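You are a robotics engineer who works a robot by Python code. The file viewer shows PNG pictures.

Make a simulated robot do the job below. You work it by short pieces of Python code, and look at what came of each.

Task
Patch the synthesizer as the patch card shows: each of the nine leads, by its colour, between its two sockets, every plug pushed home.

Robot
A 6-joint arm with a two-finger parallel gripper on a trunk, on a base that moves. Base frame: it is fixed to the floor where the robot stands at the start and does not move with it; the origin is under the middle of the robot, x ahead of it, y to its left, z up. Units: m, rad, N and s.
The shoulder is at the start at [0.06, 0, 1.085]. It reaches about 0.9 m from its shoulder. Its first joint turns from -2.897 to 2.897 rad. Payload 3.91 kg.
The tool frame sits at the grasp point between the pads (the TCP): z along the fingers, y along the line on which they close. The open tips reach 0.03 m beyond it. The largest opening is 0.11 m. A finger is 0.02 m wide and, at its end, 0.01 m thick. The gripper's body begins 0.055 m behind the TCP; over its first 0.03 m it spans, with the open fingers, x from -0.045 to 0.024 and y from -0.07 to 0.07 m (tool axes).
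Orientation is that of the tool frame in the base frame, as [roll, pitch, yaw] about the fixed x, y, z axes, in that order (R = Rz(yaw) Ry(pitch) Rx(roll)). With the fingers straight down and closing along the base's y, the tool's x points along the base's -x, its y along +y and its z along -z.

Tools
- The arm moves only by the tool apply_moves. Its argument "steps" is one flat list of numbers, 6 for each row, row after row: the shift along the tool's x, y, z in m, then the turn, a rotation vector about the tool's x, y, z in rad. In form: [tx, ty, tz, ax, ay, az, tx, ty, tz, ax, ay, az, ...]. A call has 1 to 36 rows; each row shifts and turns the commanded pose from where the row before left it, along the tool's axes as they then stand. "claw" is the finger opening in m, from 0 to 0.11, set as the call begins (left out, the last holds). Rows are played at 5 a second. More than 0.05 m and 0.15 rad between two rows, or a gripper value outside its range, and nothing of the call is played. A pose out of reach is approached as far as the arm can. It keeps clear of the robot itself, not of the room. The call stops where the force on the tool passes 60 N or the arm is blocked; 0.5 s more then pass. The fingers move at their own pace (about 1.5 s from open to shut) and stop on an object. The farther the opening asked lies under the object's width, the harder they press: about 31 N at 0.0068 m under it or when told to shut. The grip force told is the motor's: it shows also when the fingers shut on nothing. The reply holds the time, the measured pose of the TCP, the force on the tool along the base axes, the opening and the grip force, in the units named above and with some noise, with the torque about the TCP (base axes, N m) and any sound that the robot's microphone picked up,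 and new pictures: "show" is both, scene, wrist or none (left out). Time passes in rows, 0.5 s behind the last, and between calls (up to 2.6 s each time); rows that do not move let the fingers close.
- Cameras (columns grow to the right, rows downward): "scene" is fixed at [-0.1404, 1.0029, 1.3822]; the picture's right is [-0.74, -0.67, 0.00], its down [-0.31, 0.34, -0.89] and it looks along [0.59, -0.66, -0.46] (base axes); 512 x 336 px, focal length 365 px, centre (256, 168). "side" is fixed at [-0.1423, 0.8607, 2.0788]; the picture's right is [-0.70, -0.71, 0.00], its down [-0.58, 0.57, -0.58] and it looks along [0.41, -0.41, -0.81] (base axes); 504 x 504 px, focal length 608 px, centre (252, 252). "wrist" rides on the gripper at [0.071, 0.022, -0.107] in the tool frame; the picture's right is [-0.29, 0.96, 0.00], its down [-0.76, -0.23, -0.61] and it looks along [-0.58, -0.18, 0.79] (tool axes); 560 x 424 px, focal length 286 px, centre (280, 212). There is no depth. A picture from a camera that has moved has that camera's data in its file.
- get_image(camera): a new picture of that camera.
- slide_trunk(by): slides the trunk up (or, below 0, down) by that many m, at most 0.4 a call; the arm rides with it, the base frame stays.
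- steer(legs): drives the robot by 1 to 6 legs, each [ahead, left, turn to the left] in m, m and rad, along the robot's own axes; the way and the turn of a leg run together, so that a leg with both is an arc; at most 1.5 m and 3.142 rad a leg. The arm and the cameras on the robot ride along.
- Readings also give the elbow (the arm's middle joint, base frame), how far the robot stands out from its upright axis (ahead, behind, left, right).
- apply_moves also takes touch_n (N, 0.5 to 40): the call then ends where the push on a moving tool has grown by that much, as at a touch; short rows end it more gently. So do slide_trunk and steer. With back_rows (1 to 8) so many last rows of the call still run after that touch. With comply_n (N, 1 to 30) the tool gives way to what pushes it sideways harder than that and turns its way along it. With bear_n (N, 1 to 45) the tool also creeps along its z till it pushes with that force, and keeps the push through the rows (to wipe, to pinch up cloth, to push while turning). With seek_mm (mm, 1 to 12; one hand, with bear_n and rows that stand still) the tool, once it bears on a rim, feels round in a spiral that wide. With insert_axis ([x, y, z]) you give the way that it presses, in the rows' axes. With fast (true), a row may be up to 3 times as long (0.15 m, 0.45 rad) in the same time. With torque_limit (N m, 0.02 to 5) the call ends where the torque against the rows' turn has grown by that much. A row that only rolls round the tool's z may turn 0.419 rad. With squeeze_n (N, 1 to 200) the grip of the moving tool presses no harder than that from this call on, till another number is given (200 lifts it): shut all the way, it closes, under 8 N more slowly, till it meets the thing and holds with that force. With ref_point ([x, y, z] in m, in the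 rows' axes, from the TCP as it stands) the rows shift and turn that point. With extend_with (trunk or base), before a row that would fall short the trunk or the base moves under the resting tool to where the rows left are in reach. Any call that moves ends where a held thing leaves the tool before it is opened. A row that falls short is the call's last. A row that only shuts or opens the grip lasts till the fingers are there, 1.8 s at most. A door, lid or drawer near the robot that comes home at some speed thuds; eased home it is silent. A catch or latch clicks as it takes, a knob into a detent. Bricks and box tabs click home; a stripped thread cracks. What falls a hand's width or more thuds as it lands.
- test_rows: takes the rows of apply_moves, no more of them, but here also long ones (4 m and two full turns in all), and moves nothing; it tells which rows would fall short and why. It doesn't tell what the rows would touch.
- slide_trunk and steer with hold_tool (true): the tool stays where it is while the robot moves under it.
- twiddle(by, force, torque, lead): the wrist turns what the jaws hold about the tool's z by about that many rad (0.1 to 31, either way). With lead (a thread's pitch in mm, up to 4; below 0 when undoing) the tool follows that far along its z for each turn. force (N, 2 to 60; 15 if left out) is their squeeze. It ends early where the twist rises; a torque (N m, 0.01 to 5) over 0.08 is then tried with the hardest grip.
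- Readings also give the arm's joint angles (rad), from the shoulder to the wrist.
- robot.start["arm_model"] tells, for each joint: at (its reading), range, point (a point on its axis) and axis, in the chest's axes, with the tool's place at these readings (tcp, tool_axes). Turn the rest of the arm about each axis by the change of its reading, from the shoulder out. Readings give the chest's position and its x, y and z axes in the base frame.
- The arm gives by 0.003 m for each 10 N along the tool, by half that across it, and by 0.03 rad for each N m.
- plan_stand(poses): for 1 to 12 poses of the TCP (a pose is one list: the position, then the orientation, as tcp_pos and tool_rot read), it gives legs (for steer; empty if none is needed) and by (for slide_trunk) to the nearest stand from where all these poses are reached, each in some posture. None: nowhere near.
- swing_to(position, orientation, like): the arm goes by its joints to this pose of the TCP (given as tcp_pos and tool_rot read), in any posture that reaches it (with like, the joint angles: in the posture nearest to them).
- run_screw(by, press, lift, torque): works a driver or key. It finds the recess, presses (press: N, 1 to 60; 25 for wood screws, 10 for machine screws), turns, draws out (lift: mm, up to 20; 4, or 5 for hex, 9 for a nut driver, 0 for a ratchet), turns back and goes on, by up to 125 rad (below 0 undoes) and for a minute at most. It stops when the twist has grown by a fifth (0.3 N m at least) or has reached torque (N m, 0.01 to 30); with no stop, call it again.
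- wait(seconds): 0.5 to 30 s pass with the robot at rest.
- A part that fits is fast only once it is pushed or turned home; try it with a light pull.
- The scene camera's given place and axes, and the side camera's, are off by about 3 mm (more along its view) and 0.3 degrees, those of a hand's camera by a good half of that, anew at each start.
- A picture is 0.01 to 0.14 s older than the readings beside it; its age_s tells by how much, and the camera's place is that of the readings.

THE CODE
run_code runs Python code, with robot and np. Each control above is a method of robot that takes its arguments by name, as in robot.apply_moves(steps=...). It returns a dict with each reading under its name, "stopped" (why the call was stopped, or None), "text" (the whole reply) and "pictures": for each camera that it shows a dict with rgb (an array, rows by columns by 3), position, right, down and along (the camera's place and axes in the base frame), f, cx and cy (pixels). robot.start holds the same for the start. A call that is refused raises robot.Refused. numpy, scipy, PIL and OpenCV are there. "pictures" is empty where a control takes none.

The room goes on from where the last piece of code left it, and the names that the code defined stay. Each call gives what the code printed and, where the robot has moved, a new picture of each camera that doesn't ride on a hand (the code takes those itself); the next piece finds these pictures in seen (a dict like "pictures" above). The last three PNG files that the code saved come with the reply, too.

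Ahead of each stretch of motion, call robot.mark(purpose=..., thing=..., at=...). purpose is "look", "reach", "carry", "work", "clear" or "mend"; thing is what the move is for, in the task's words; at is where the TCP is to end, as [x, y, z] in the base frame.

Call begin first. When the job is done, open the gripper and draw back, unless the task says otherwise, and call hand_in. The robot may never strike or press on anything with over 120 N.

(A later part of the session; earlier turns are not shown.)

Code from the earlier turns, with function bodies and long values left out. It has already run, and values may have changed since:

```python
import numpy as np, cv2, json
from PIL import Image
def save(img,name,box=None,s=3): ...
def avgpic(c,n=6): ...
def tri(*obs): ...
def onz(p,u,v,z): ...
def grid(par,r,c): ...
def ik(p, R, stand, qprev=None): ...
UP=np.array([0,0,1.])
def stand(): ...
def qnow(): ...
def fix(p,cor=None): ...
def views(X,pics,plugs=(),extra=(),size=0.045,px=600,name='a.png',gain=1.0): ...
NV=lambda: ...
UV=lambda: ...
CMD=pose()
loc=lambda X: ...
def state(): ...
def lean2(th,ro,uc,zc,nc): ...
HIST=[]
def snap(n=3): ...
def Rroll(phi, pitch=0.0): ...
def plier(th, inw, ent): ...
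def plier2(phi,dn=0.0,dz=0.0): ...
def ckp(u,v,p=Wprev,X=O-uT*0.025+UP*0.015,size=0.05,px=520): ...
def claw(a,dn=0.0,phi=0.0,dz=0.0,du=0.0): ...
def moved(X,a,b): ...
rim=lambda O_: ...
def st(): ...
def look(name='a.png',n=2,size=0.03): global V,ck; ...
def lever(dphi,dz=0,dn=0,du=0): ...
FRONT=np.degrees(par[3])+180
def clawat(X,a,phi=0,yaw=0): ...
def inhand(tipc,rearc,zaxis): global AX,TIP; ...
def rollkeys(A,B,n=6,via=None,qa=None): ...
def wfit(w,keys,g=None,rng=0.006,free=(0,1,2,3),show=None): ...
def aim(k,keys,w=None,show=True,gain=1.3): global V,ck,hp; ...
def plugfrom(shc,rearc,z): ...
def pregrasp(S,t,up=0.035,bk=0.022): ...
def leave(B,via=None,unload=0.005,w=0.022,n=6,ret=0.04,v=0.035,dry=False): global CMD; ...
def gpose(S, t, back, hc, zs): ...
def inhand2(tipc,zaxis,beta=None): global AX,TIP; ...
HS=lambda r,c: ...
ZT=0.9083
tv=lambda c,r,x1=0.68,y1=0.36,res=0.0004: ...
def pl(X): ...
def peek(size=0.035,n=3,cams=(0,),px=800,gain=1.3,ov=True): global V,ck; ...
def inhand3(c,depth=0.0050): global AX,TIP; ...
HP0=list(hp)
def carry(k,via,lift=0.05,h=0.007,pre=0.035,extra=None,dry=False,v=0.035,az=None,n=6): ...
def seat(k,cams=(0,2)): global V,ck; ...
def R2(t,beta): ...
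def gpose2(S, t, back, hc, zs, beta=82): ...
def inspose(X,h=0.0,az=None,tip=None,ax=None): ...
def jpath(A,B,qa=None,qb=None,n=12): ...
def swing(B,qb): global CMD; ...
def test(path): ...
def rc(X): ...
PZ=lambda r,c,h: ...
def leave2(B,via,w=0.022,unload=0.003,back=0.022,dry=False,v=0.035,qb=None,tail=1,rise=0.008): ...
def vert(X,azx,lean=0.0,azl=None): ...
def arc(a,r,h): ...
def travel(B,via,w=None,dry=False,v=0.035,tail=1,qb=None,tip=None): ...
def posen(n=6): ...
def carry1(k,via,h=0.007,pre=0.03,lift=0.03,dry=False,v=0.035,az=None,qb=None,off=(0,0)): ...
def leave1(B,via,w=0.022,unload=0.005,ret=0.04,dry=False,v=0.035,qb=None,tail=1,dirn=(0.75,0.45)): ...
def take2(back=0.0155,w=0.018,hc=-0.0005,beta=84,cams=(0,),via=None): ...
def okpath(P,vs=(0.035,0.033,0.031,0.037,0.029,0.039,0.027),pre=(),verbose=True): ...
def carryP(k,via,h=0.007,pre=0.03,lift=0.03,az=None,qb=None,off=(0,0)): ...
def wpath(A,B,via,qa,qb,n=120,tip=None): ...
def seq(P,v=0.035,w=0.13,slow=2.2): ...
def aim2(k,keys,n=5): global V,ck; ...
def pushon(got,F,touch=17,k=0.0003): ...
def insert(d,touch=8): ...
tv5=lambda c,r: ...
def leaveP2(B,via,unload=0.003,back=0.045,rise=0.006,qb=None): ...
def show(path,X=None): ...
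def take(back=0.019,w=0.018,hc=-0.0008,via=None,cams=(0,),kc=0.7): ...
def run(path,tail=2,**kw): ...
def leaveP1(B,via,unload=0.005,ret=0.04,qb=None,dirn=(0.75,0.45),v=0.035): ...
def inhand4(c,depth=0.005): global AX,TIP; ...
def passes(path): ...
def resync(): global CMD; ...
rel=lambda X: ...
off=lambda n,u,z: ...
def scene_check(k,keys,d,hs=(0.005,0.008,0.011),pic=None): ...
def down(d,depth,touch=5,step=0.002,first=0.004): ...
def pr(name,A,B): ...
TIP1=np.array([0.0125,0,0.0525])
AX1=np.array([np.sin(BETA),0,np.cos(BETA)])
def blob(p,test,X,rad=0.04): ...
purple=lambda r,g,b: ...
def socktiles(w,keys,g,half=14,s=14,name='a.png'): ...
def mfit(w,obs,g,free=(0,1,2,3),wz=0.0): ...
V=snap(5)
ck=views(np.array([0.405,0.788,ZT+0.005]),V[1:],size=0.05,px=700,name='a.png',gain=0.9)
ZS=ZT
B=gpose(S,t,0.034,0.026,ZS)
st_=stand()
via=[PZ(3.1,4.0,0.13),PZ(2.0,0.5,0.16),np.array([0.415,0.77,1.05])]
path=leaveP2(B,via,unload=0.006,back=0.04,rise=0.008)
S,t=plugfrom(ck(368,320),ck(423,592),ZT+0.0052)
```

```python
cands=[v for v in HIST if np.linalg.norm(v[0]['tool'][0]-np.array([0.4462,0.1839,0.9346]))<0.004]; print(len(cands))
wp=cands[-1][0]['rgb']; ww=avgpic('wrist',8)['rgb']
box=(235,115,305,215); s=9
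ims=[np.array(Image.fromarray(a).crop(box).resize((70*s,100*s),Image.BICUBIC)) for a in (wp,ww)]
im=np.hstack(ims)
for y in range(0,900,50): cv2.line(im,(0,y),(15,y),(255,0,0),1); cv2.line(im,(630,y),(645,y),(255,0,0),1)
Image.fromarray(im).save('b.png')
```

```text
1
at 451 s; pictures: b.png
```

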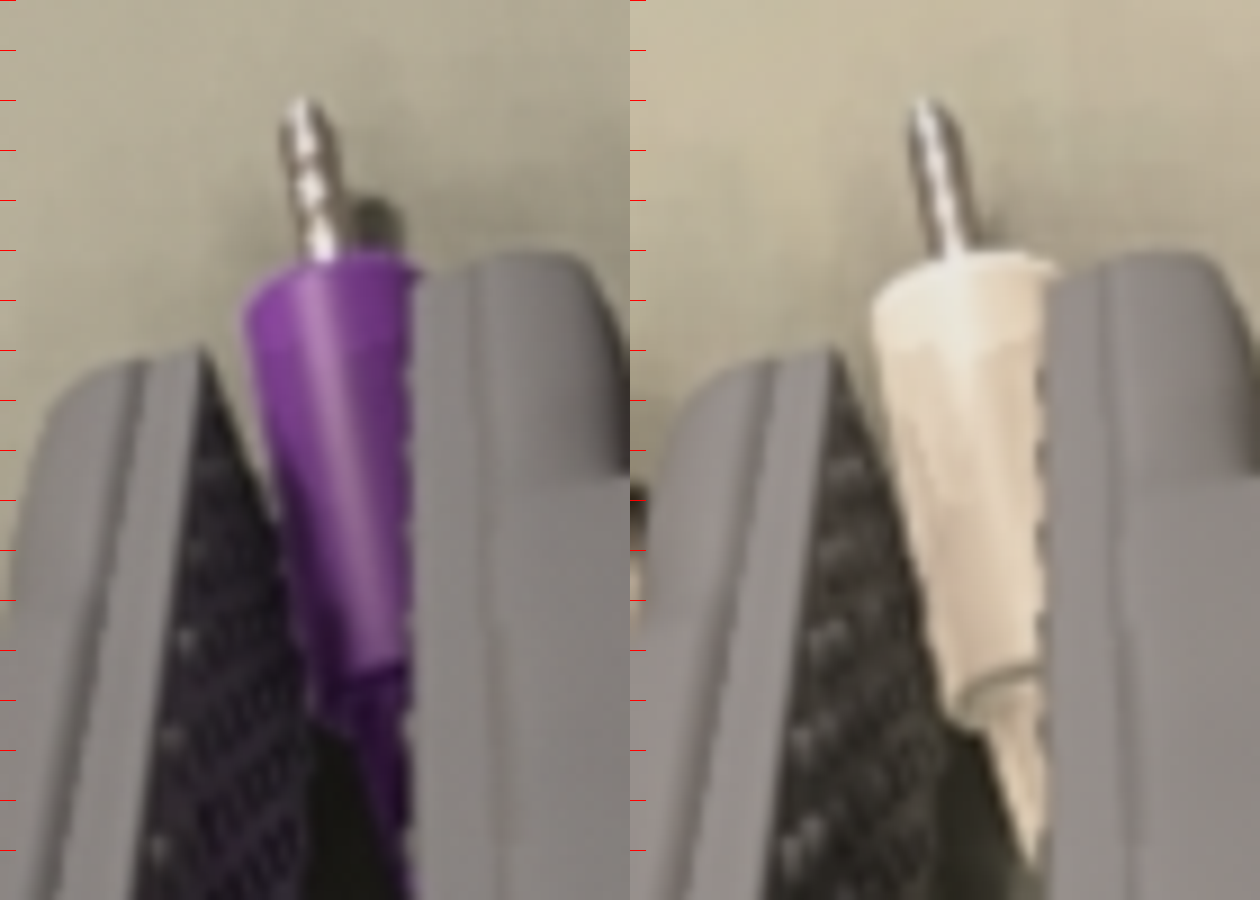

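```python
inhand3(ck(343,130),depth=0.0048); resync()
k=(1,4); H=PZ(1,4,0)
cv=views(H+UP*0.03,V[1:],size=0.09,px=800,name='b.png',gain=1.0,extra=[([H+UP*z for z in np.arange(0,0.101,0.02)],(255,0,0))])
az=FRONT-68
E=inspose(grid(HP0,*k),0.007,az=az); B1=(E[0]+UP*0.06,E[1]); qs=ik(*B1,stand()); print(qs)
via=[np.array([0.43,0.77,1.10]),PZ(1.0,0.0,0.20),PZ(0.9,3.6,0.14)]
for qb in qs:
    P=carryP(k,via,h=0.007,pre=0.06,az=az,qb=qb,off=(0.002,0.002))
    path=seq(P); print(len(path)); show(path,TIP)
```

```text
TIP [13.7 -0.9 52.5] beyond low corner 20.0
resync [-0.006  0.003  0.002] [-1.3  1.5 -3.2]
[array([-0.6995,  0.7171,  0.4953, -0.7124,  1.9473,  1.4641]), array([-0.6995,  0.7171,  0.4953,  2.4292, -1.9473, -1.6775])]
36
rows 35 ok True qend [-0.7   0.68  0.74 -0.67  1.79  1.6 ] min|q6| 0.01 maxstep [0.08 0.07 0.12 0.12 0.14 0.07]
[[ 0.75  0.69  0.59  0.48  0.38  0.29  0.21  0.17  0.14  0.14  0.16  0.2   0.26  0.33  0.43  0.55  0.69  0.68]
 [ 2.25  2.22  2.01  1.78  1.54  1.31  1.26  1.25  1.16  0.92  0.68  0.45  0.22 -0.01 -0.24 -0.46 -0.67 -0.68]
 [-1.12 -1.11 -0.94 -0.75 -0.55 -0.34 -0.09  0.12  0.39  0.59  0.79  0.99  1.18  1.37  1.56  1.74  1.91  1.82]
 [ 1.36  1.3   1.31  1.32  1.33  1.35  1.35  1.35  1.36  1.37  1.38  1.4   1.41  1.42  1.44  1.45  1.46  1.58]]
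[[0.8, -3.5, -39.7], [0.8, -3.5, 0.5], [0.9, -3.4, 32.2], [1.0, -3.1, 61.9], [1.0, -2.8, 89.0], [1.1, -2.2, 112.2], [1.1, -1.5, 131.9], [1.1, -0.8, 143.0], [1.0, 0.1, 149.8], [1.0, 0.8, 149.8], [1.0, 1.5, 145.9], [1.0, 2.1, 138.6], [1.0, 2.6, 128.4], [1.0, 3.1, 115.7], [1.0, 3.5, 101.2], [1.0, 3.8, 85.5], [1.0, 4.0, 69.4], [1.0, 4.0, 18.0]]
body low [-19, 13, 24, 36, 52, 64, 85, 100, 110, 118, 130, 145, 160, 169, 169, 163, 148, 96]
every row is in reach
25
rows 24 ok True qend [-0.7   0.68  0.74  2.47 -1.79 -1.54] min|q6| 1.11 maxstep [0.03 0.03 0.12 0.02 0.08 0.18]
[[ 0.75  0.71  0.65  0.6   0.56  0.54  0.53  0.54  0.57  0.62  0.68  0.71  0.68]
 [ 2.25  2.29  2.3   2.32  2.34  2.35  2.37  2.38  2.4   2.41  2.42  2.44  2.47]
 [-1.12 -1.19 -1.29 -1.38 -1.47 -1.55 -1.63 -1.7  -1.77 -1.84 -1.9  -1.9  -1.79]
 [ 1.36  1.19  0.83  0.48  0.15 -0.16 -0.46 -0.74 -1.01 -1.26 -1.51 -1.63 -1.54]]
[[0.8, -3.5, -39.7], [0.9, -3.4, 11.6], [1.0, -3.0, 72.3], [1.1, -2.2, 114.2], [1.1, -1.1, 138.9], [1.0, -0.0, 149.4], [1.0, 1.0, 148.8], [1.0, 2.0, 139.7], [1.0, 2.8, 124.3], [1.0, 3.4, 104.8], [1.0, 3.8, 82.6], [1.0, 4.0, 47.0], [1.0, 4.0, 6.1]]
body low [-19, 30, 88, 125, 147, 161, 170, 167, 161, 155, 149, 125, 84]
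every row is in reach
at 451 s; pictures: scene, side, b.png
```

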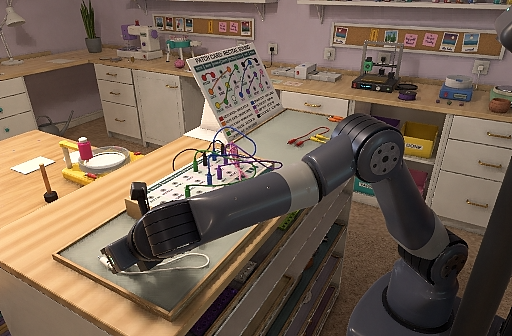

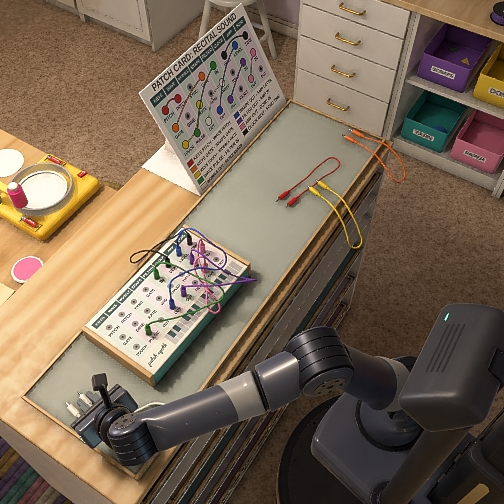

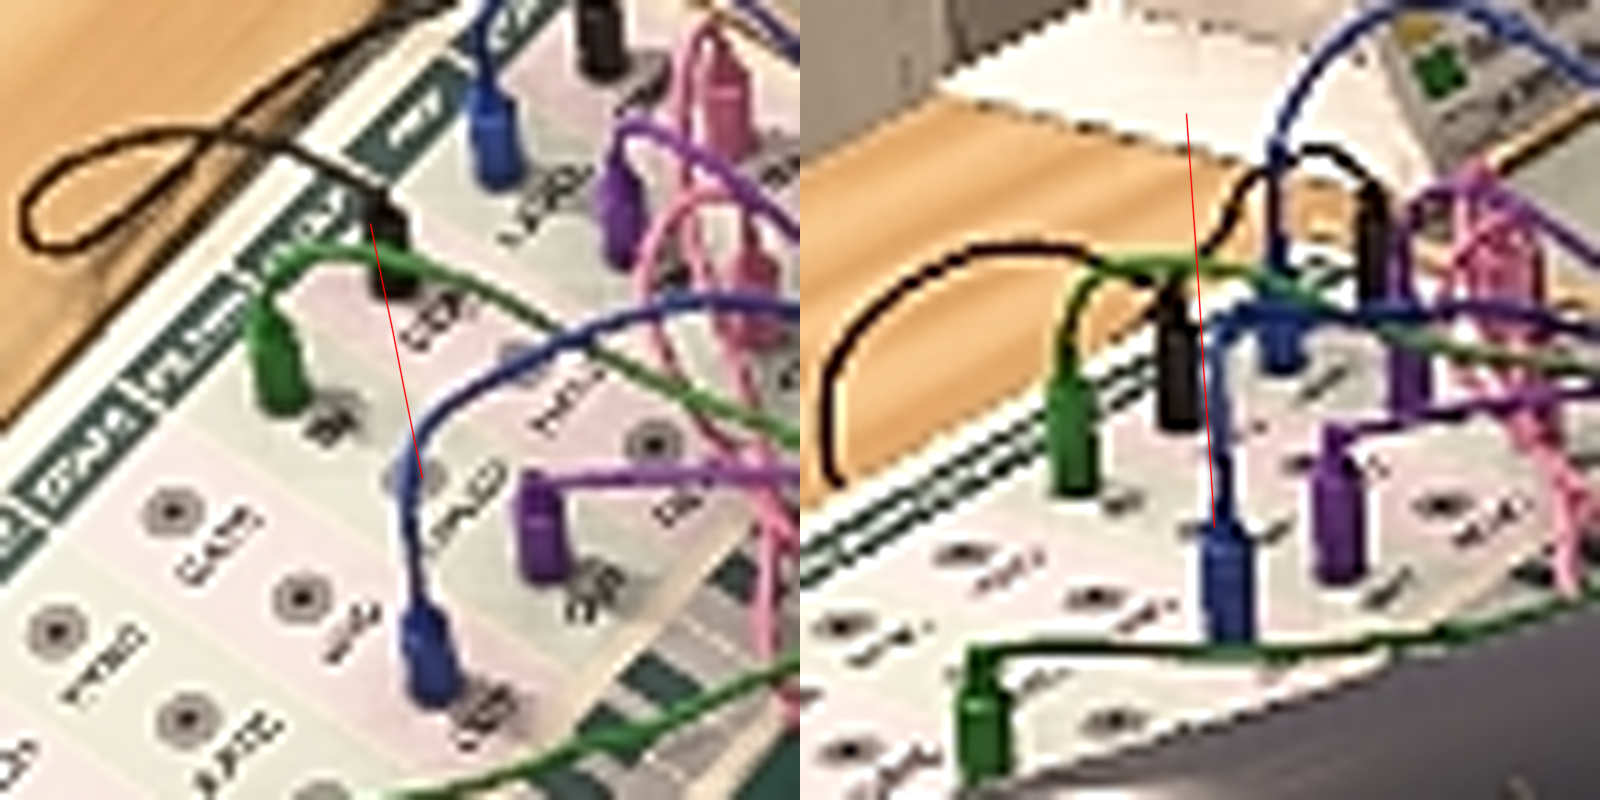

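```python
az=FRONT-70
E=inspose(grid(HP0,*k),0.008,az=az); B1=(E[0]+UP*0.055,E[1]); qs=ik(*B1,stand()); print(qs[0])
P=carryP(k,via,h=0.008,pre=0.055,az=az,qb=qs[0],off=(0.002,0.002))
path=seq(P); print(len(path))
if len(path)>36: path=seq(P,w=0.135); print(len(path))
if passes(path) and len(path)<=36:
    robot.mark(purpose='carry',thing='white lead, first plug to FILTER SWEEP',at=[float(x) for x in path[-1][0]])
    r=run(path,tail=1)
    hp=list(HP0); V=snap(3); save(V[0]['rgb'],'w.png',None,2)
    d=aim(k,[(1,3),(1,4),(0,3),(1,5),(2,5)],gain=1.0)
```

```text
[-0.6978  0.7343  0.479  -0.7143  1.9671  1.49  ]
35
at 451 s; pictures: scene, side
```

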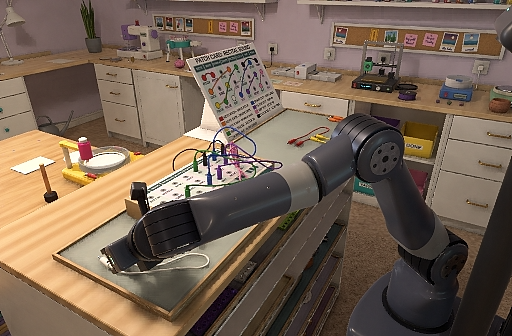

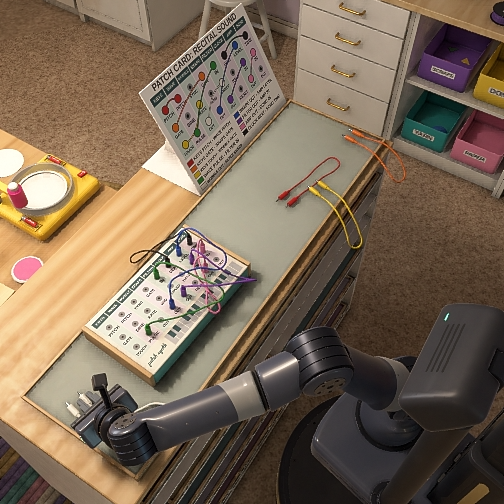

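```python
test(path)
for az_,pre in ((-68,0.055),(-68,0.05),(-66,0.055)):
    az=FRONT+az_
    E=inspose(grid(HP0,*k),0.008,az=az); B1=(E[0]+UP*pre,E[1]); qs=ik(*B1,stand())
    P=carryP(k,via,h=0.008,pre=pre,az=az,qb=qs[0],off=(0.002,0.002)); path=seq(P); print(az_,pre,len(path),qs[0]); test(path)
```

```text
would fall short: row 13 (row 13: the arm can't take that pose from this posture; short by 0.008 m and 0.017 rad; another posture of the arm reaches the last pose; with extend_with the robot looks for a place from which the rows are in reach)
-68 0.055 35 [-0.6995  0.7126  0.5151 -0.7086  1.9357  1.4748]
every row is in reach
-68 0.05 35 [-0.6995  0.7075  0.5389 -0.704   1.9215  1.4877]
every row is in reach
-66 0.055 35 [-0.701   0.6917  0.5496 -0.7031  1.9049  1.4585]
every row is in reach
at 451 s; pictures: scene, side
```

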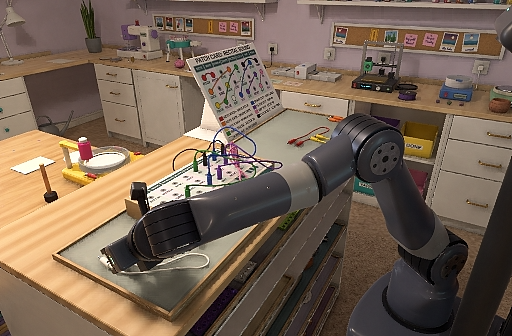

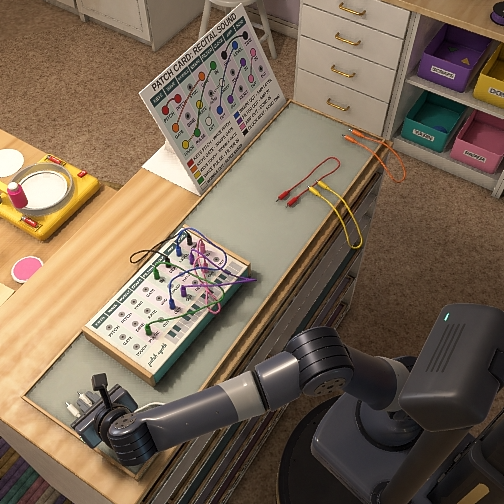

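```python
az=FRONT-68; pre=0.055
E=inspose(grid(HP0,*k),0.008,az=az); B1=(E[0]+UP*pre,E[1]); qs=ik(*B1,stand())
P=carryP(k,via,h=0.008,pre=pre,az=az,qb=qs[0],off=(0.002,0.002)); path=seq(P)
if passes(path):
    robot.mark(purpose='carry',thing='white lead, first plug to FILTER SWEEP',at=[float(x) for x in path[-1][0]])
    r=run(path,tail=1)
    hp=list(HP0); V=snap(3); save(V[0]['rgb'],'w.png',None,2)
    d=aim(k,[(1,3),(1,4),(0,3),(1,5),(2,5)],gain=1.0)
```

```text
rows 34 ok True qend [-0.7   0.68  0.74 -0.67  1.79  1.6 ] min|q6| 0.05 maxstep [0.08 0.07 0.13 0.13 0.14 0.07]
t 458.0 tcp [0.475, 0.5068, 1.0082] F [0.8, 0.6, 0.2] M [0.0, 0.03, -0.02] w 0.011 ff 31.0 q [-0.7, 0.674, 0.0, 0.756, -0.668, 1.78, 1.613] stop None
  >> ["joints allow a turn about the tool's z of: [1.396, -4.538]"]
  err mm [-0.4  0.4 -4. ] rot [ 0.002  0.    -0.004]
[((1, 3), 67, [0.1, 0.1]), ((1, 4), 45, [-0.1, 0.1]), ((0, 3), 62, [-0.1, -0.1]), ((1, 5), 16, [0.2, -0.1]), ((2, 5), 27, [-0.2, -0.0])]
[0.4823 0.5081 0.9534 0.1692 0.038  0.038 ]
hole-tip n,u,z [ 0.44  0.17 -4.63] axis [0.    0.002]
at 458 s; pictures: scene, side, w.png, a.png
```

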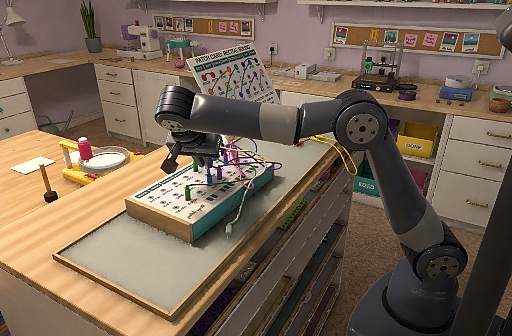

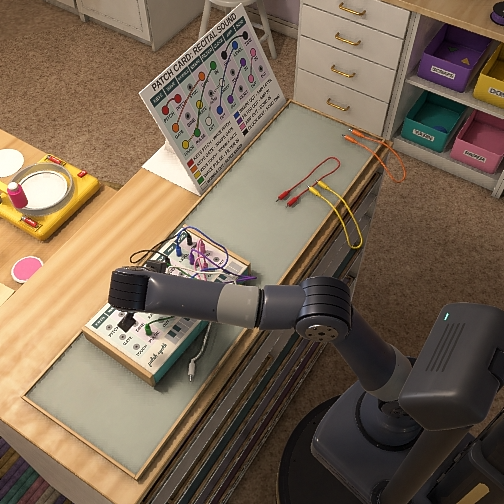

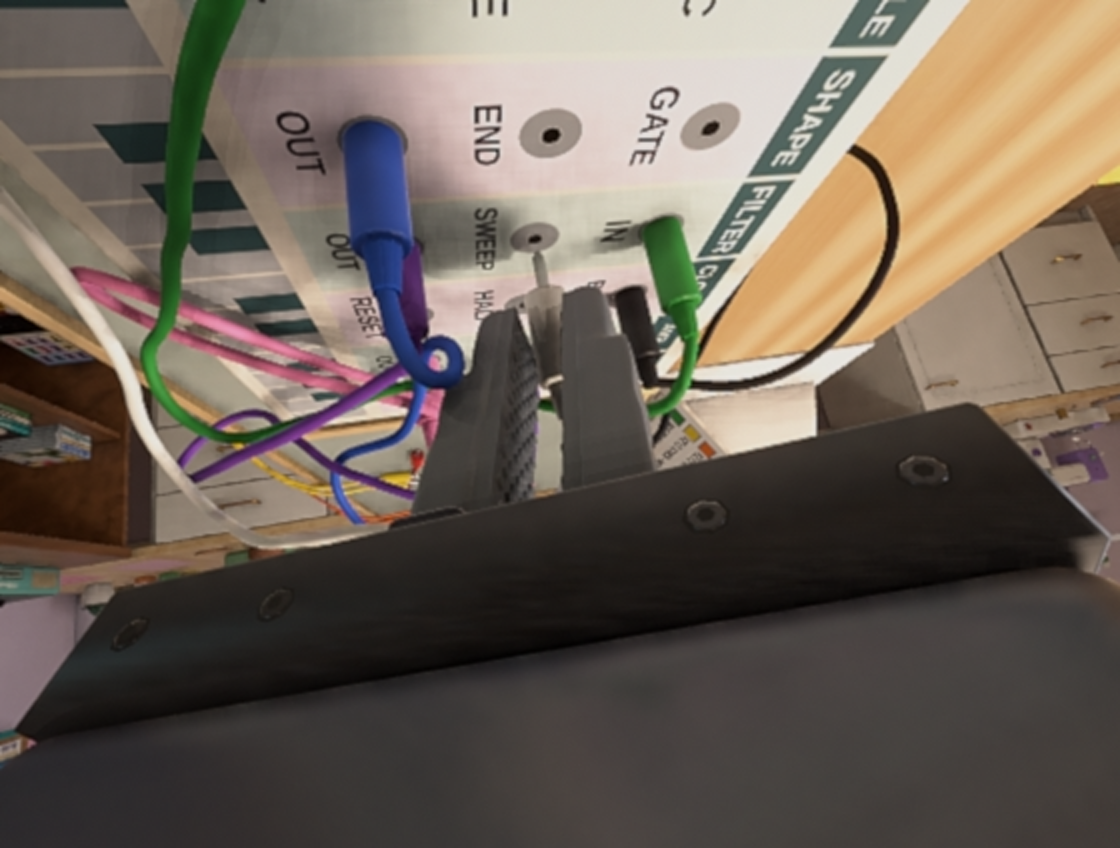

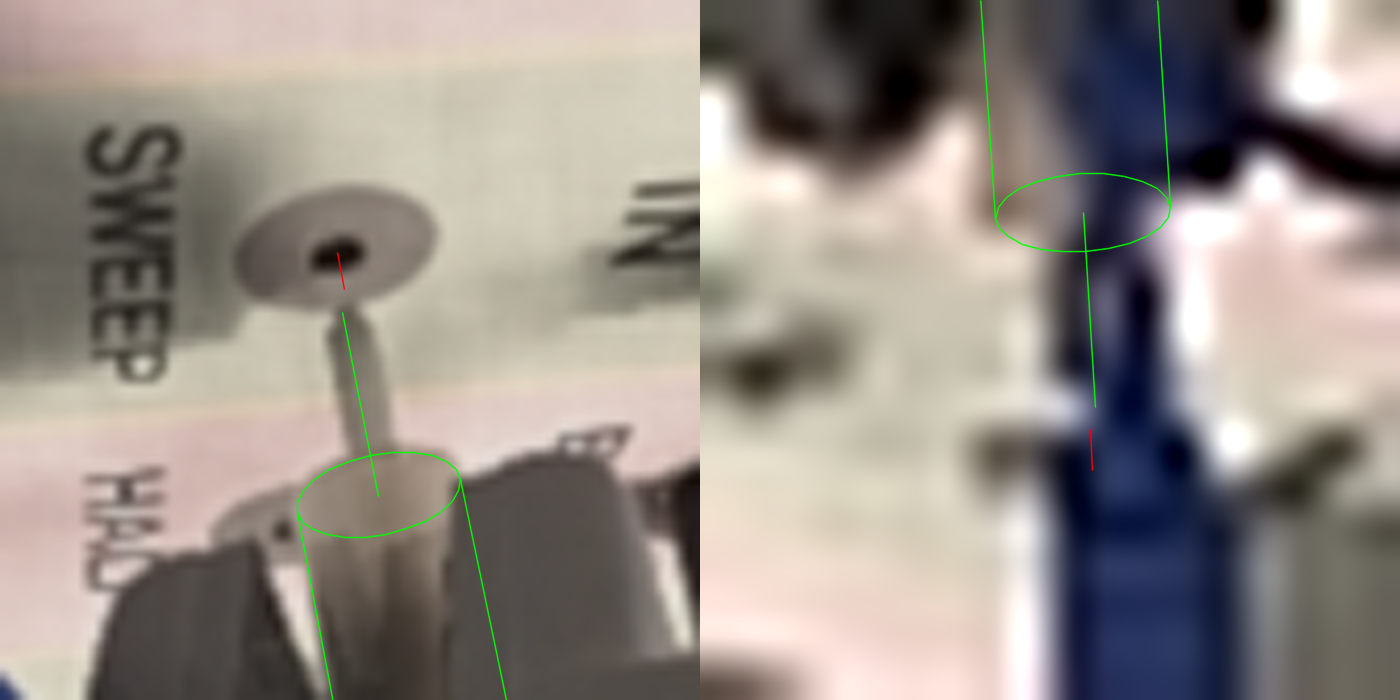

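```python
d=NV()*0.0002+UV()*0.0003+UP*-0.0046
robot.mark(purpose='work',thing='white lead, push plug into FILTER SWEEP',at=[float(x) for x in CMD[0]+d-UP*0.0135])
r,ok=insert(d); print(ok)
seat(k)
X0=onz(fix(V[1]),191,368,ZT+0.005); print(X0)
cb_=views(X0,V[1:],size=0.08,px=750,name='b.png',gain=1.0)
```

```text
rows 7 ok True qend [-0.7   0.68  0.77 -0.67  1.76  1.62] min|q6| 1.76 maxstep [0.   0.01 0.02 0.   0.01 0.01]
t 460.2 tcp [0.4754, 0.5069, 0.9972] F [1.4, 0.7, 5.4] M [-0.01, 0.05, -0.05] w 0.011 ff 31.5 q [-0.7, 0.674, 0.0, 0.785, -0.665, 1.756, 1.63] stop None
  >> ["joints allow a turn about the tool's z of: [1.222, -4.538]"]
  err mm [ 0.5 -0.4 -0.6] rot [ 0.002  0.    -0.   ]
depth 4.6
rows 8 ok True qend [-0.7   0.68  0.82 -0.66  1.73  1.65] min|q6| 1.73 maxstep [0.   0.01 0.01 0.   0.   0.  ]
t 462.0 tcp [0.4753, 0.5075, 0.9894] F [1.6, -2.7, 18.0] M [-0.22, 0.01, -0.03] w 0.011 ff 31.2 q [-0.703, 0.677, 0.0, 0.81, -0.67, 1.737, 1.653] stop None
  >> ["joints allow a turn about the tool's z of: [1.222, -4.538]", 'heard: snap']
  err mm [0.1 0.2 5.6] rot [-0.005 -0.005 -0.004]
depth 13.8
True
[0.3275 0.5756 0.9133]
at 462 s; pictures: scene, side, a.png, b.png
```

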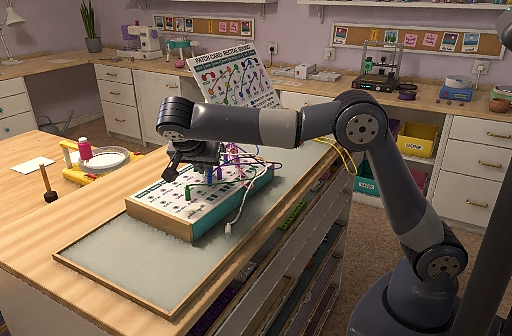

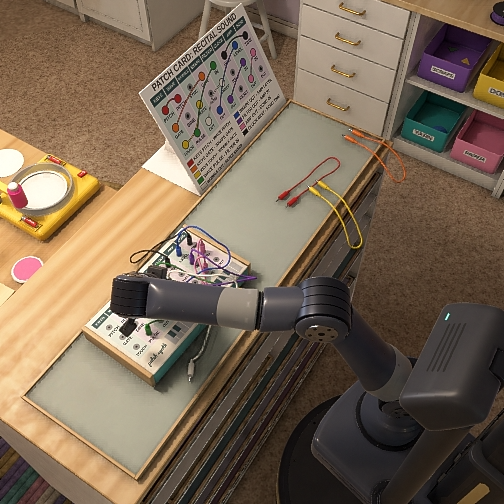

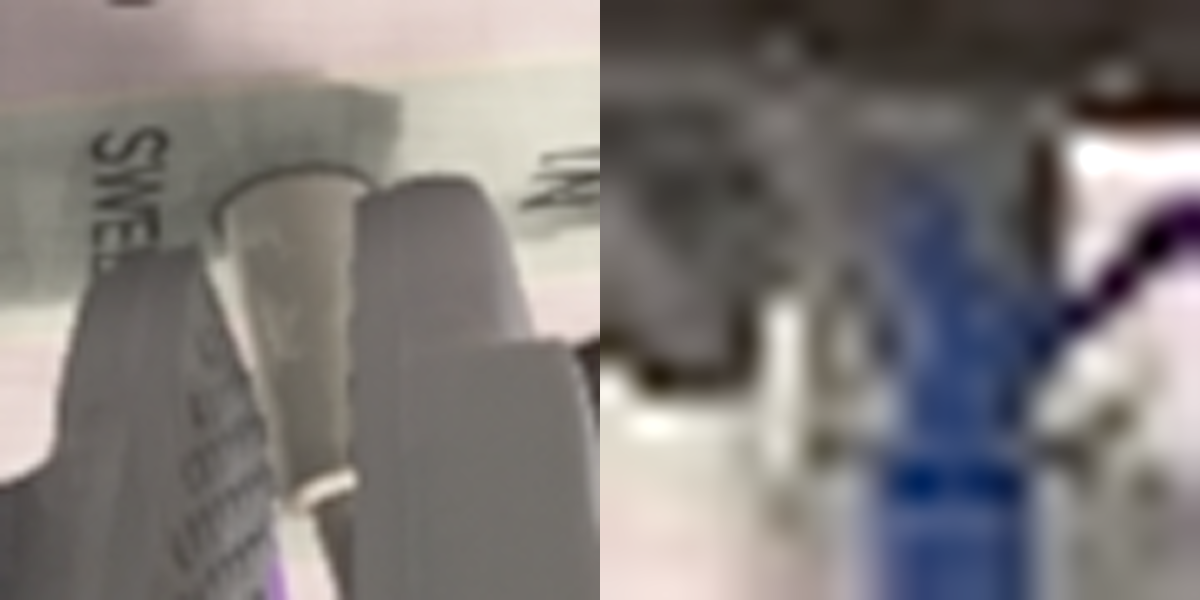

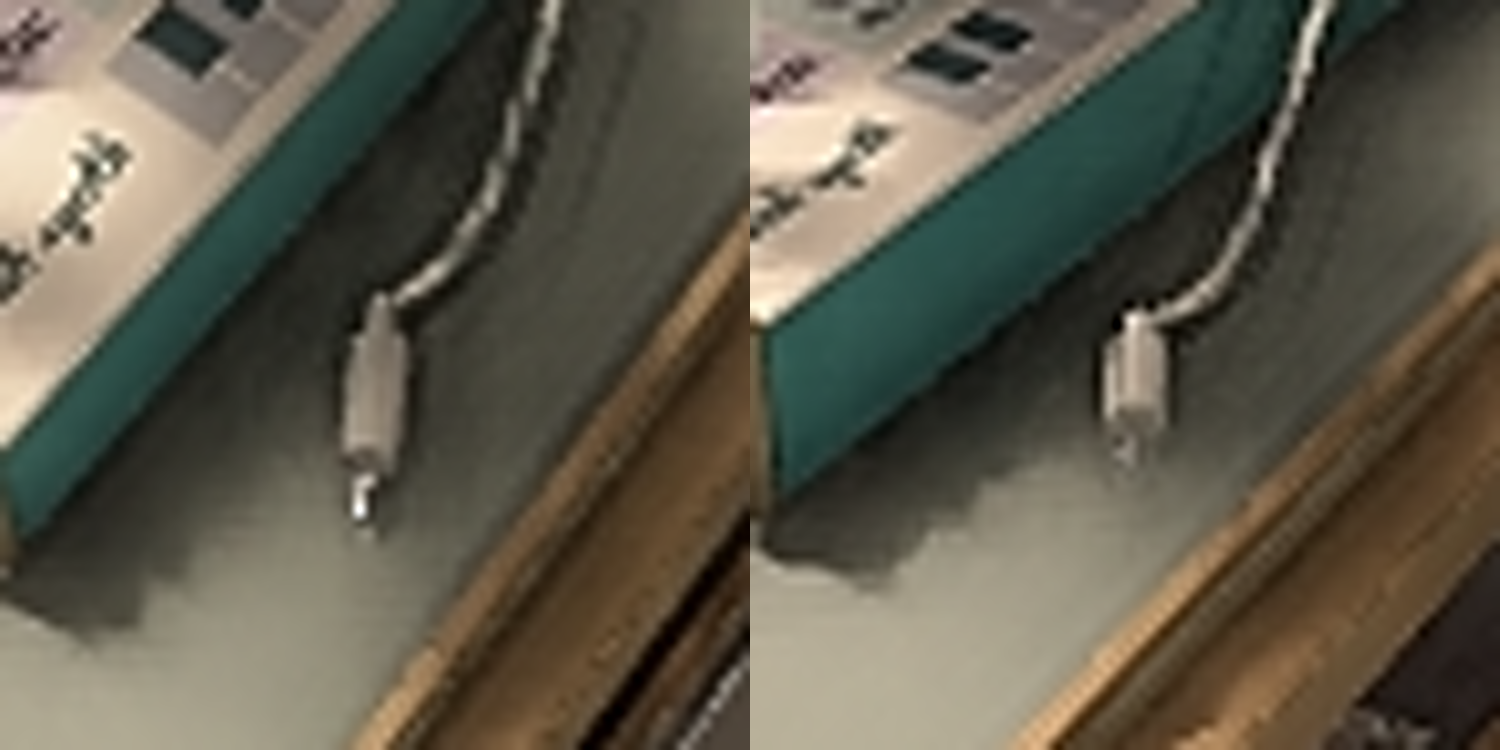

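```python
print(tri(cb_(368,462),cb_(1133,425)),tri(cb_(378,345),cb_(1136,350)))
S,t=plugfrom(cb_(368,462),cb_(378,345),ZT+0.0052)
B=gpose2(S,t,0.015,0.055,ZT,beta=84); st_=stand(); print(qnow(),[np.round(q,2) for q in ik(*B,st_)])
via=[PZ(1.2,3.0,0.19),PZ(3.5,1.5,0.17),np.array([S[0],S[1]-0.01,1.05])]
path=leaveP1(B,via,unload=0.006); print(len(path)); show(path)
```

```text
(array([0.315 , 0.5881, 0.9154]), [0.0002, 0.0002]) (array([0.3331, 0.5696, 0.9148]), [0.0001, 0.0001])
S [0.3158 0.5878 0.9135] az 134.0 len 25.6
[-0.703  0.677  0.81  -0.67   1.737  1.653] [array([-0.69,  0.41,  1.06,  0.1 ,  1.67, -1.64]), array([-0.69,  0.41,  1.06, -3.04, -1.67,  1.5 ])]
33
rows 32 ok True qend [-0.69  0.41  1.06  0.1   1.67 -1.64] min|q6| 1.67 maxstep [0.02 0.03 0.11 0.03 0.08 0.14]
[[ 0.68  0.68  0.68  0.66  0.61  0.56  0.51  0.47  0.44  0.4   0.38  0.36  0.35  0.35  0.36  0.39  0.41]
 [-0.67 -0.66 -0.67 -0.64 -0.58 -0.52 -0.46 -0.4  -0.35 -0.29 -0.24 -0.18 -0.12 -0.06 -0.    0.06  0.1 ]
 [ 1.74  1.74  1.78  1.86  1.84  1.83  1.81  1.8   1.78  1.77  1.76  1.74  1.73  1.72  1.7   1.68  1.67]
 [ 1.65  1.64  1.62  1.42  1.16  0.91  0.67  0.44  0.22 -0.01 -0.24 -0.47 -0.7  -0.95 -1.2  -1.47 -1.64]]
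[[1.0, 3.9, 5.3], [1.0, 3.9, 11.3], [1.1, 3.8, 27.1], [1.2, 3.4, 78.4], [1.4, 3.2, 109.7], [1.7, 2.9, 129.8], [2.0, 2.6, 141.4], [2.4, 2.4, 146.1], [2.8, 2.1, 145.2], [3.2, 1.9, 139.6], [3.6, 1.7, 129.7], [4.0, 1.5, 115.9], [4.3, 1.4, 98.7], [4.5, 1.2, 78.1], [4.7, 1.2, 54.3], [4.7, 1.2, 27.2], [4.7, 1.2, 9.4]]
body low [57, 63, 79, 132, 164, 184, 194, 198, 198, 194, 187, 178, 166, 151, 132, 108, 91]
every row is in reach
at 462 s; pictures: scene, side
```

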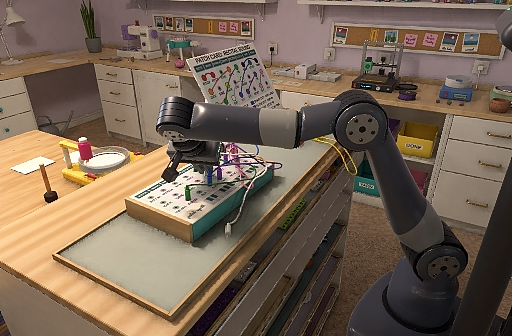

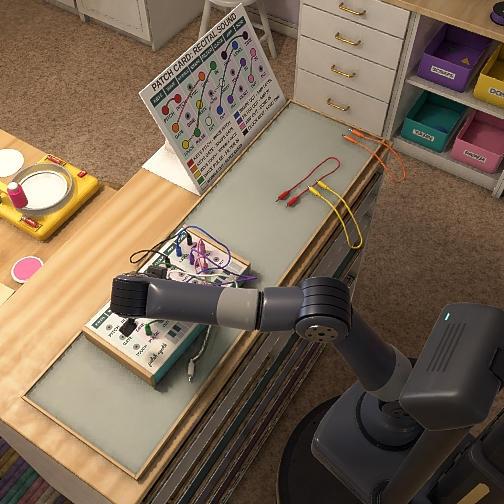

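```python
robot.mark(purpose='reach',thing='white lead, second plug',at=[float(x) for x in B[0]])
r=run(path,tail=1,claw=0.02)
peek(size=0.05,cams=(0,1,2),px=640,gain=1.1)
```

```text
rows 32 ok True qend [-0.69  0.41  1.06  0.1   1.67 -1.64] min|q6| 1.67 maxstep [0.02 0.03 0.11 0.03 0.08 0.14]
t 468.8 tcp [0.3334, 0.5715, 0.9916] F [0.2, 0.7, 0.4] M [0.0, 0.03, 0.01] w 0.0197 ff 0.0 q [-0.686, 0.41, 0.0, 1.066, 0.106, 1.672, -1.632] stop None
  >> ["joints allow a turn about the tool's z of: [4.538, -1.222]"]
  err mm [ 2.6 -0.5 -0.9] rot [-0.001  0.002 -0.007]
corner [-12.6  -1.6  56.2]
at 469 s; pictures: scene, side, a.png
```

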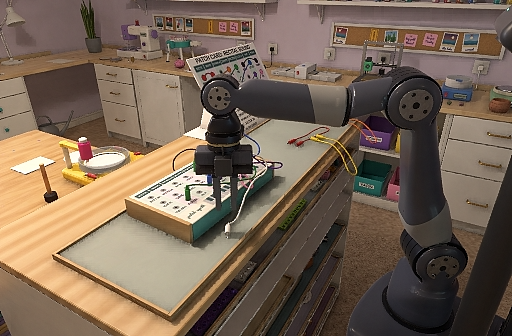

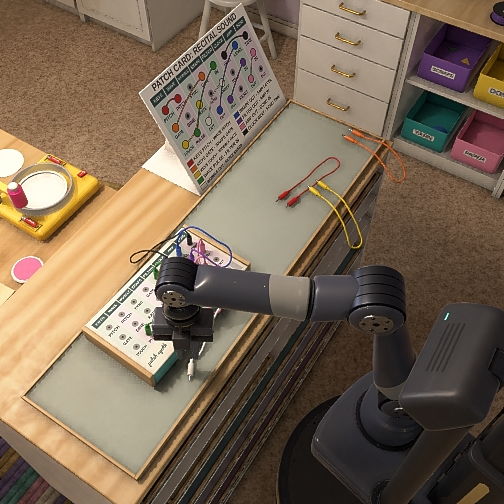

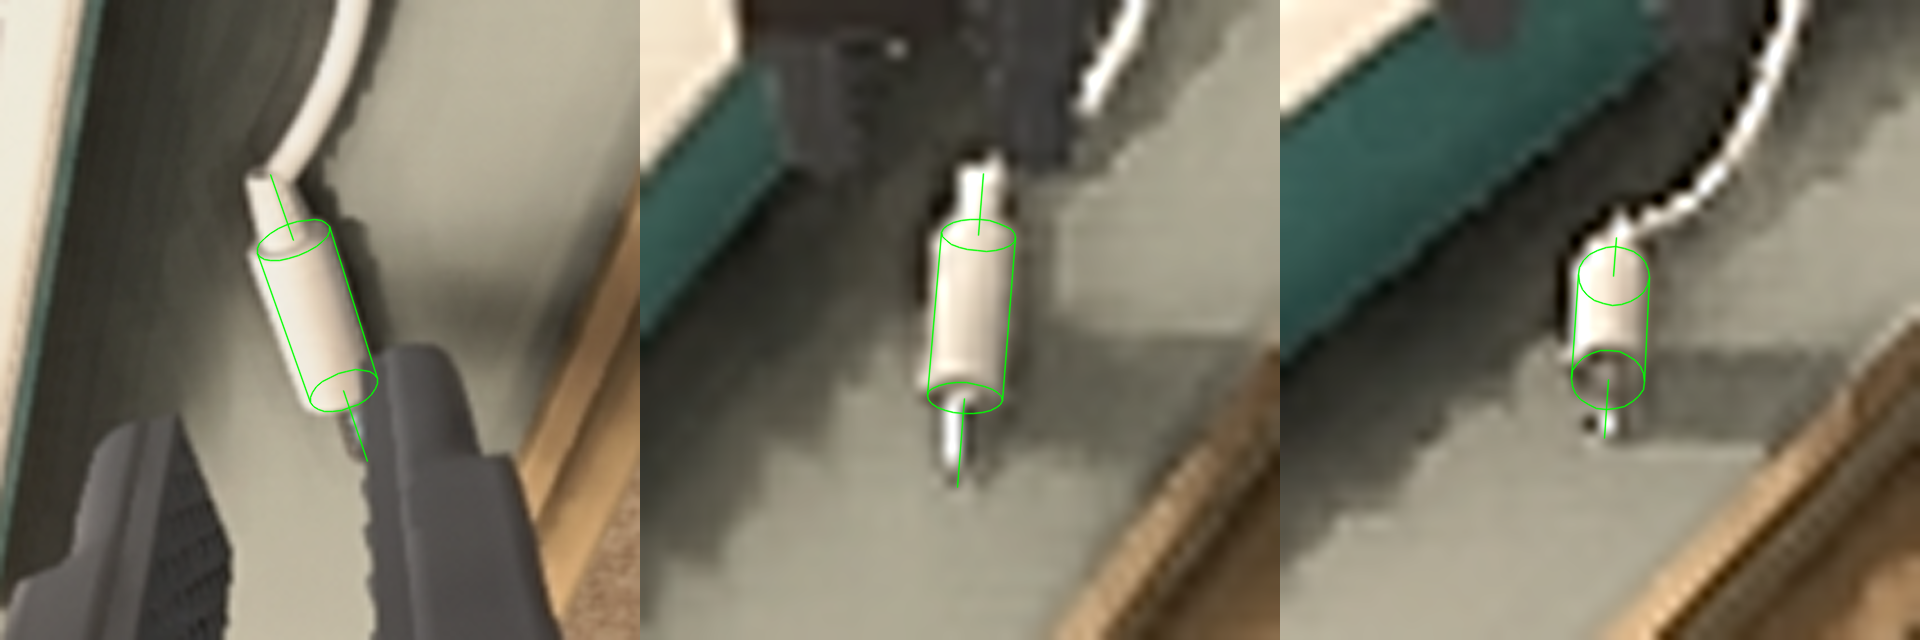

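```python
S,t=plugfrom(ck(340,391),ck(286,240),ZT+0.0052)
S=S+np.array([0,0,0])
robot.mark(purpose='reach',thing='white lead, second plug',at=[float(x) for x in gpose2(S,t,0.0155,-0.0005,ZS,beta=84)[0]])
take2(w=0.019)
save(V[0]['rgb'],'w.png',None,2)
```

```text
S [0.3163 0.5882 0.9135] az 134.8 len 26.2
offset [ 2.6 -0.5 -0.9]
rows 7 ok True qend [-0.7   0.42  1.22  0.1   1.51 -1.65] min|q6| 1.51 maxstep [0.   0.   0.03 0.   0.03 0.01]
t 470.4 tcp [0.3262, 0.5758, 0.939] F [-1.2, -0.6, 4.6] M [-0.09, 0.1, -0.04] w 0.0199 ff 0.8 q [-0.705, 0.414, 0.0, 1.222, 0.105, 1.51, -1.646] stop None
  >> ["joints allow a turn about the tool's z of: [4.538, -1.222]"]
  err mm [ 0.3  1.5 -1.1] rot [-0.    -0.004 -0.004]
t 471.0 tcp [0.3254, 0.5746, 0.9379] F [-0.7, -2.2, 4.4] M [-0.07, 0.01, -0.01] w 0.0108 ff 31.5 q [-0.707, 0.414, 0.0, 1.223, 0.101, 1.511, -1.644] stop None
  >> ['mean force: [-0.97, -1.06, 4.32]', "joints allow a turn about the tool's z of: [4.538, -1.222]"]
corner [-3.1  3.3  1.8]
at 471 s; pictures: scene, side, a.png, w.png
```

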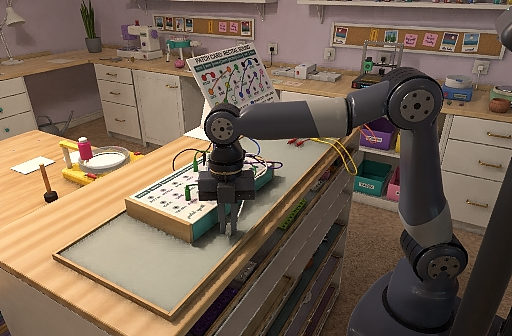

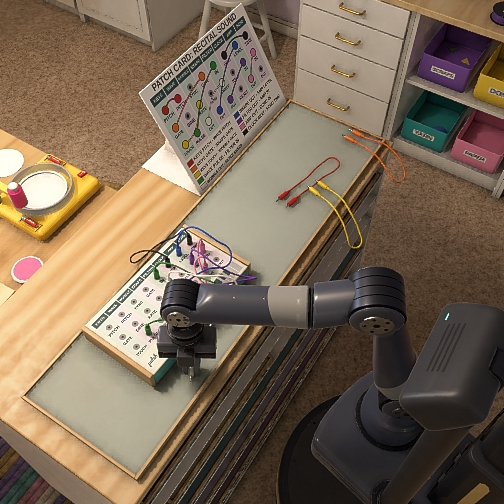

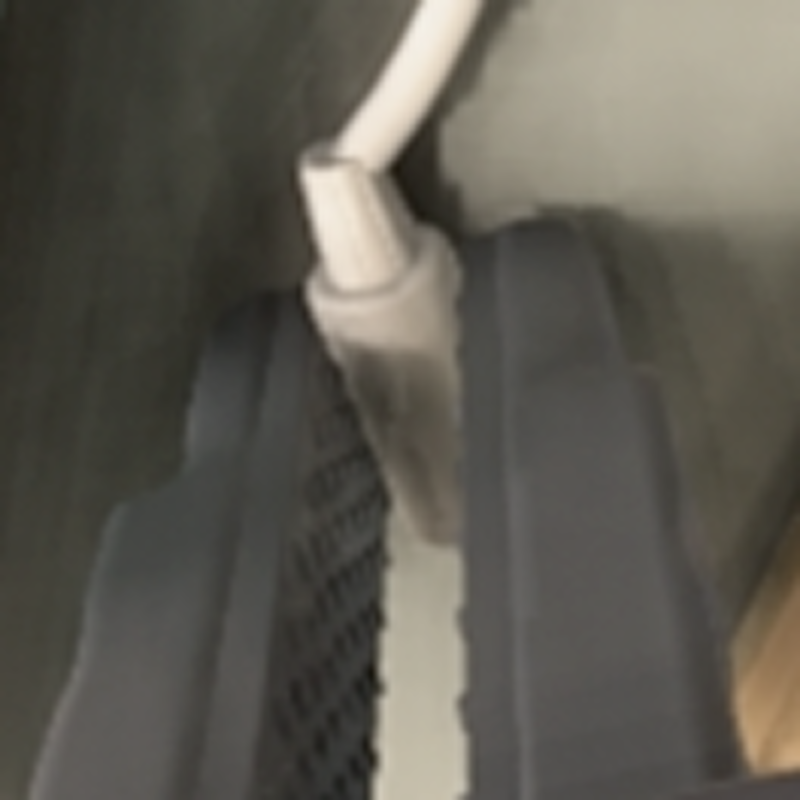

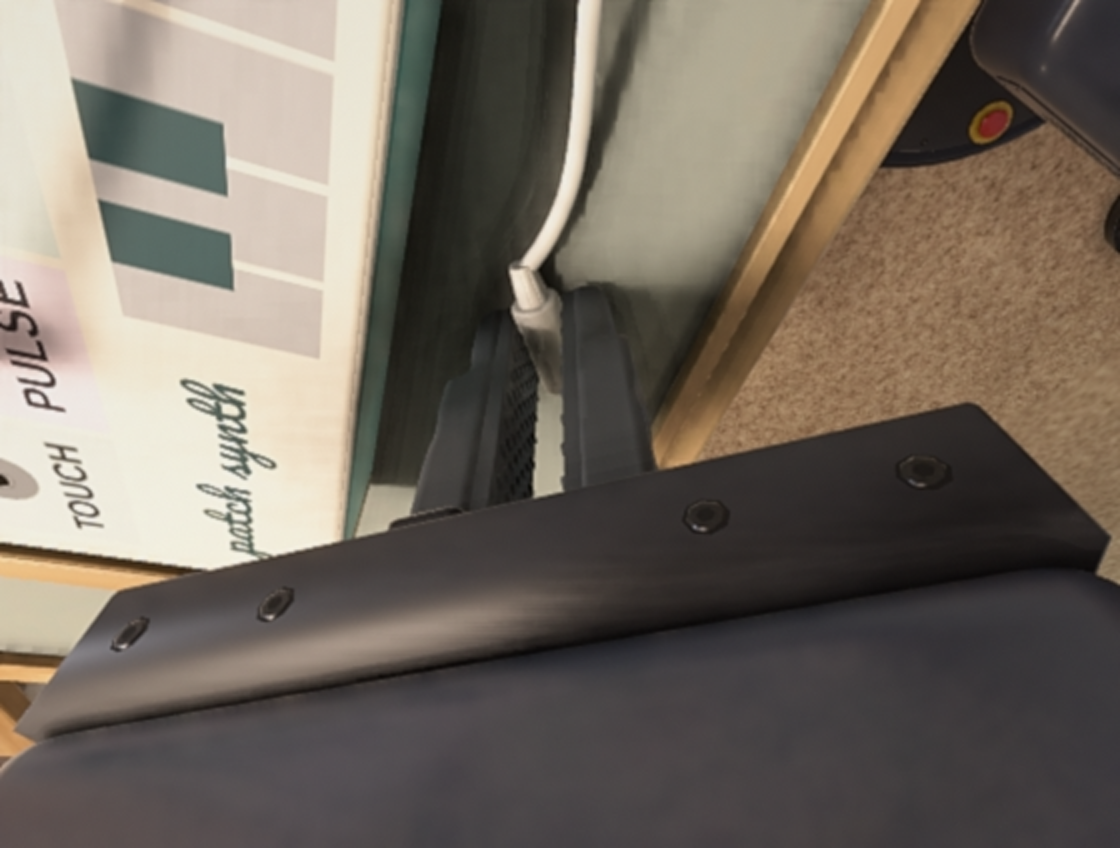

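```python
inhand4(ck(380,268),depth=0.0052)
k=(2,2); H=PZ(2,2,0)
vs=[v for v in HIST if np.linalg.norm(v[0]['tool'][0]-np.array([0.3996,0.77,0.9347]))<0.005][-1]
vw=[v for v in HIST if np.linalg.norm(v[0]['tool'][0]-np.array([0.4231,0.4796,0.9715]))<0.005][-1]
vp=HIST[-2]
cv=views(H+UP*0.015,[vs[1],vs[2],vw[0]],size=0.06,px=640,name='b.png',gain=1.0,extra=[([H+UP*z for z in np.arange(0,0.061,0.02)],(255,0,0))])
save(vp[0]['rgb'],'w.png',None,2)
```

```text
rear [11.7 -0.9 24.6] TIP [-27.1  -1.   28.6] beta -84.2 beyond low edge 16.8
at 471 s; pictures: b.png, w.png
```

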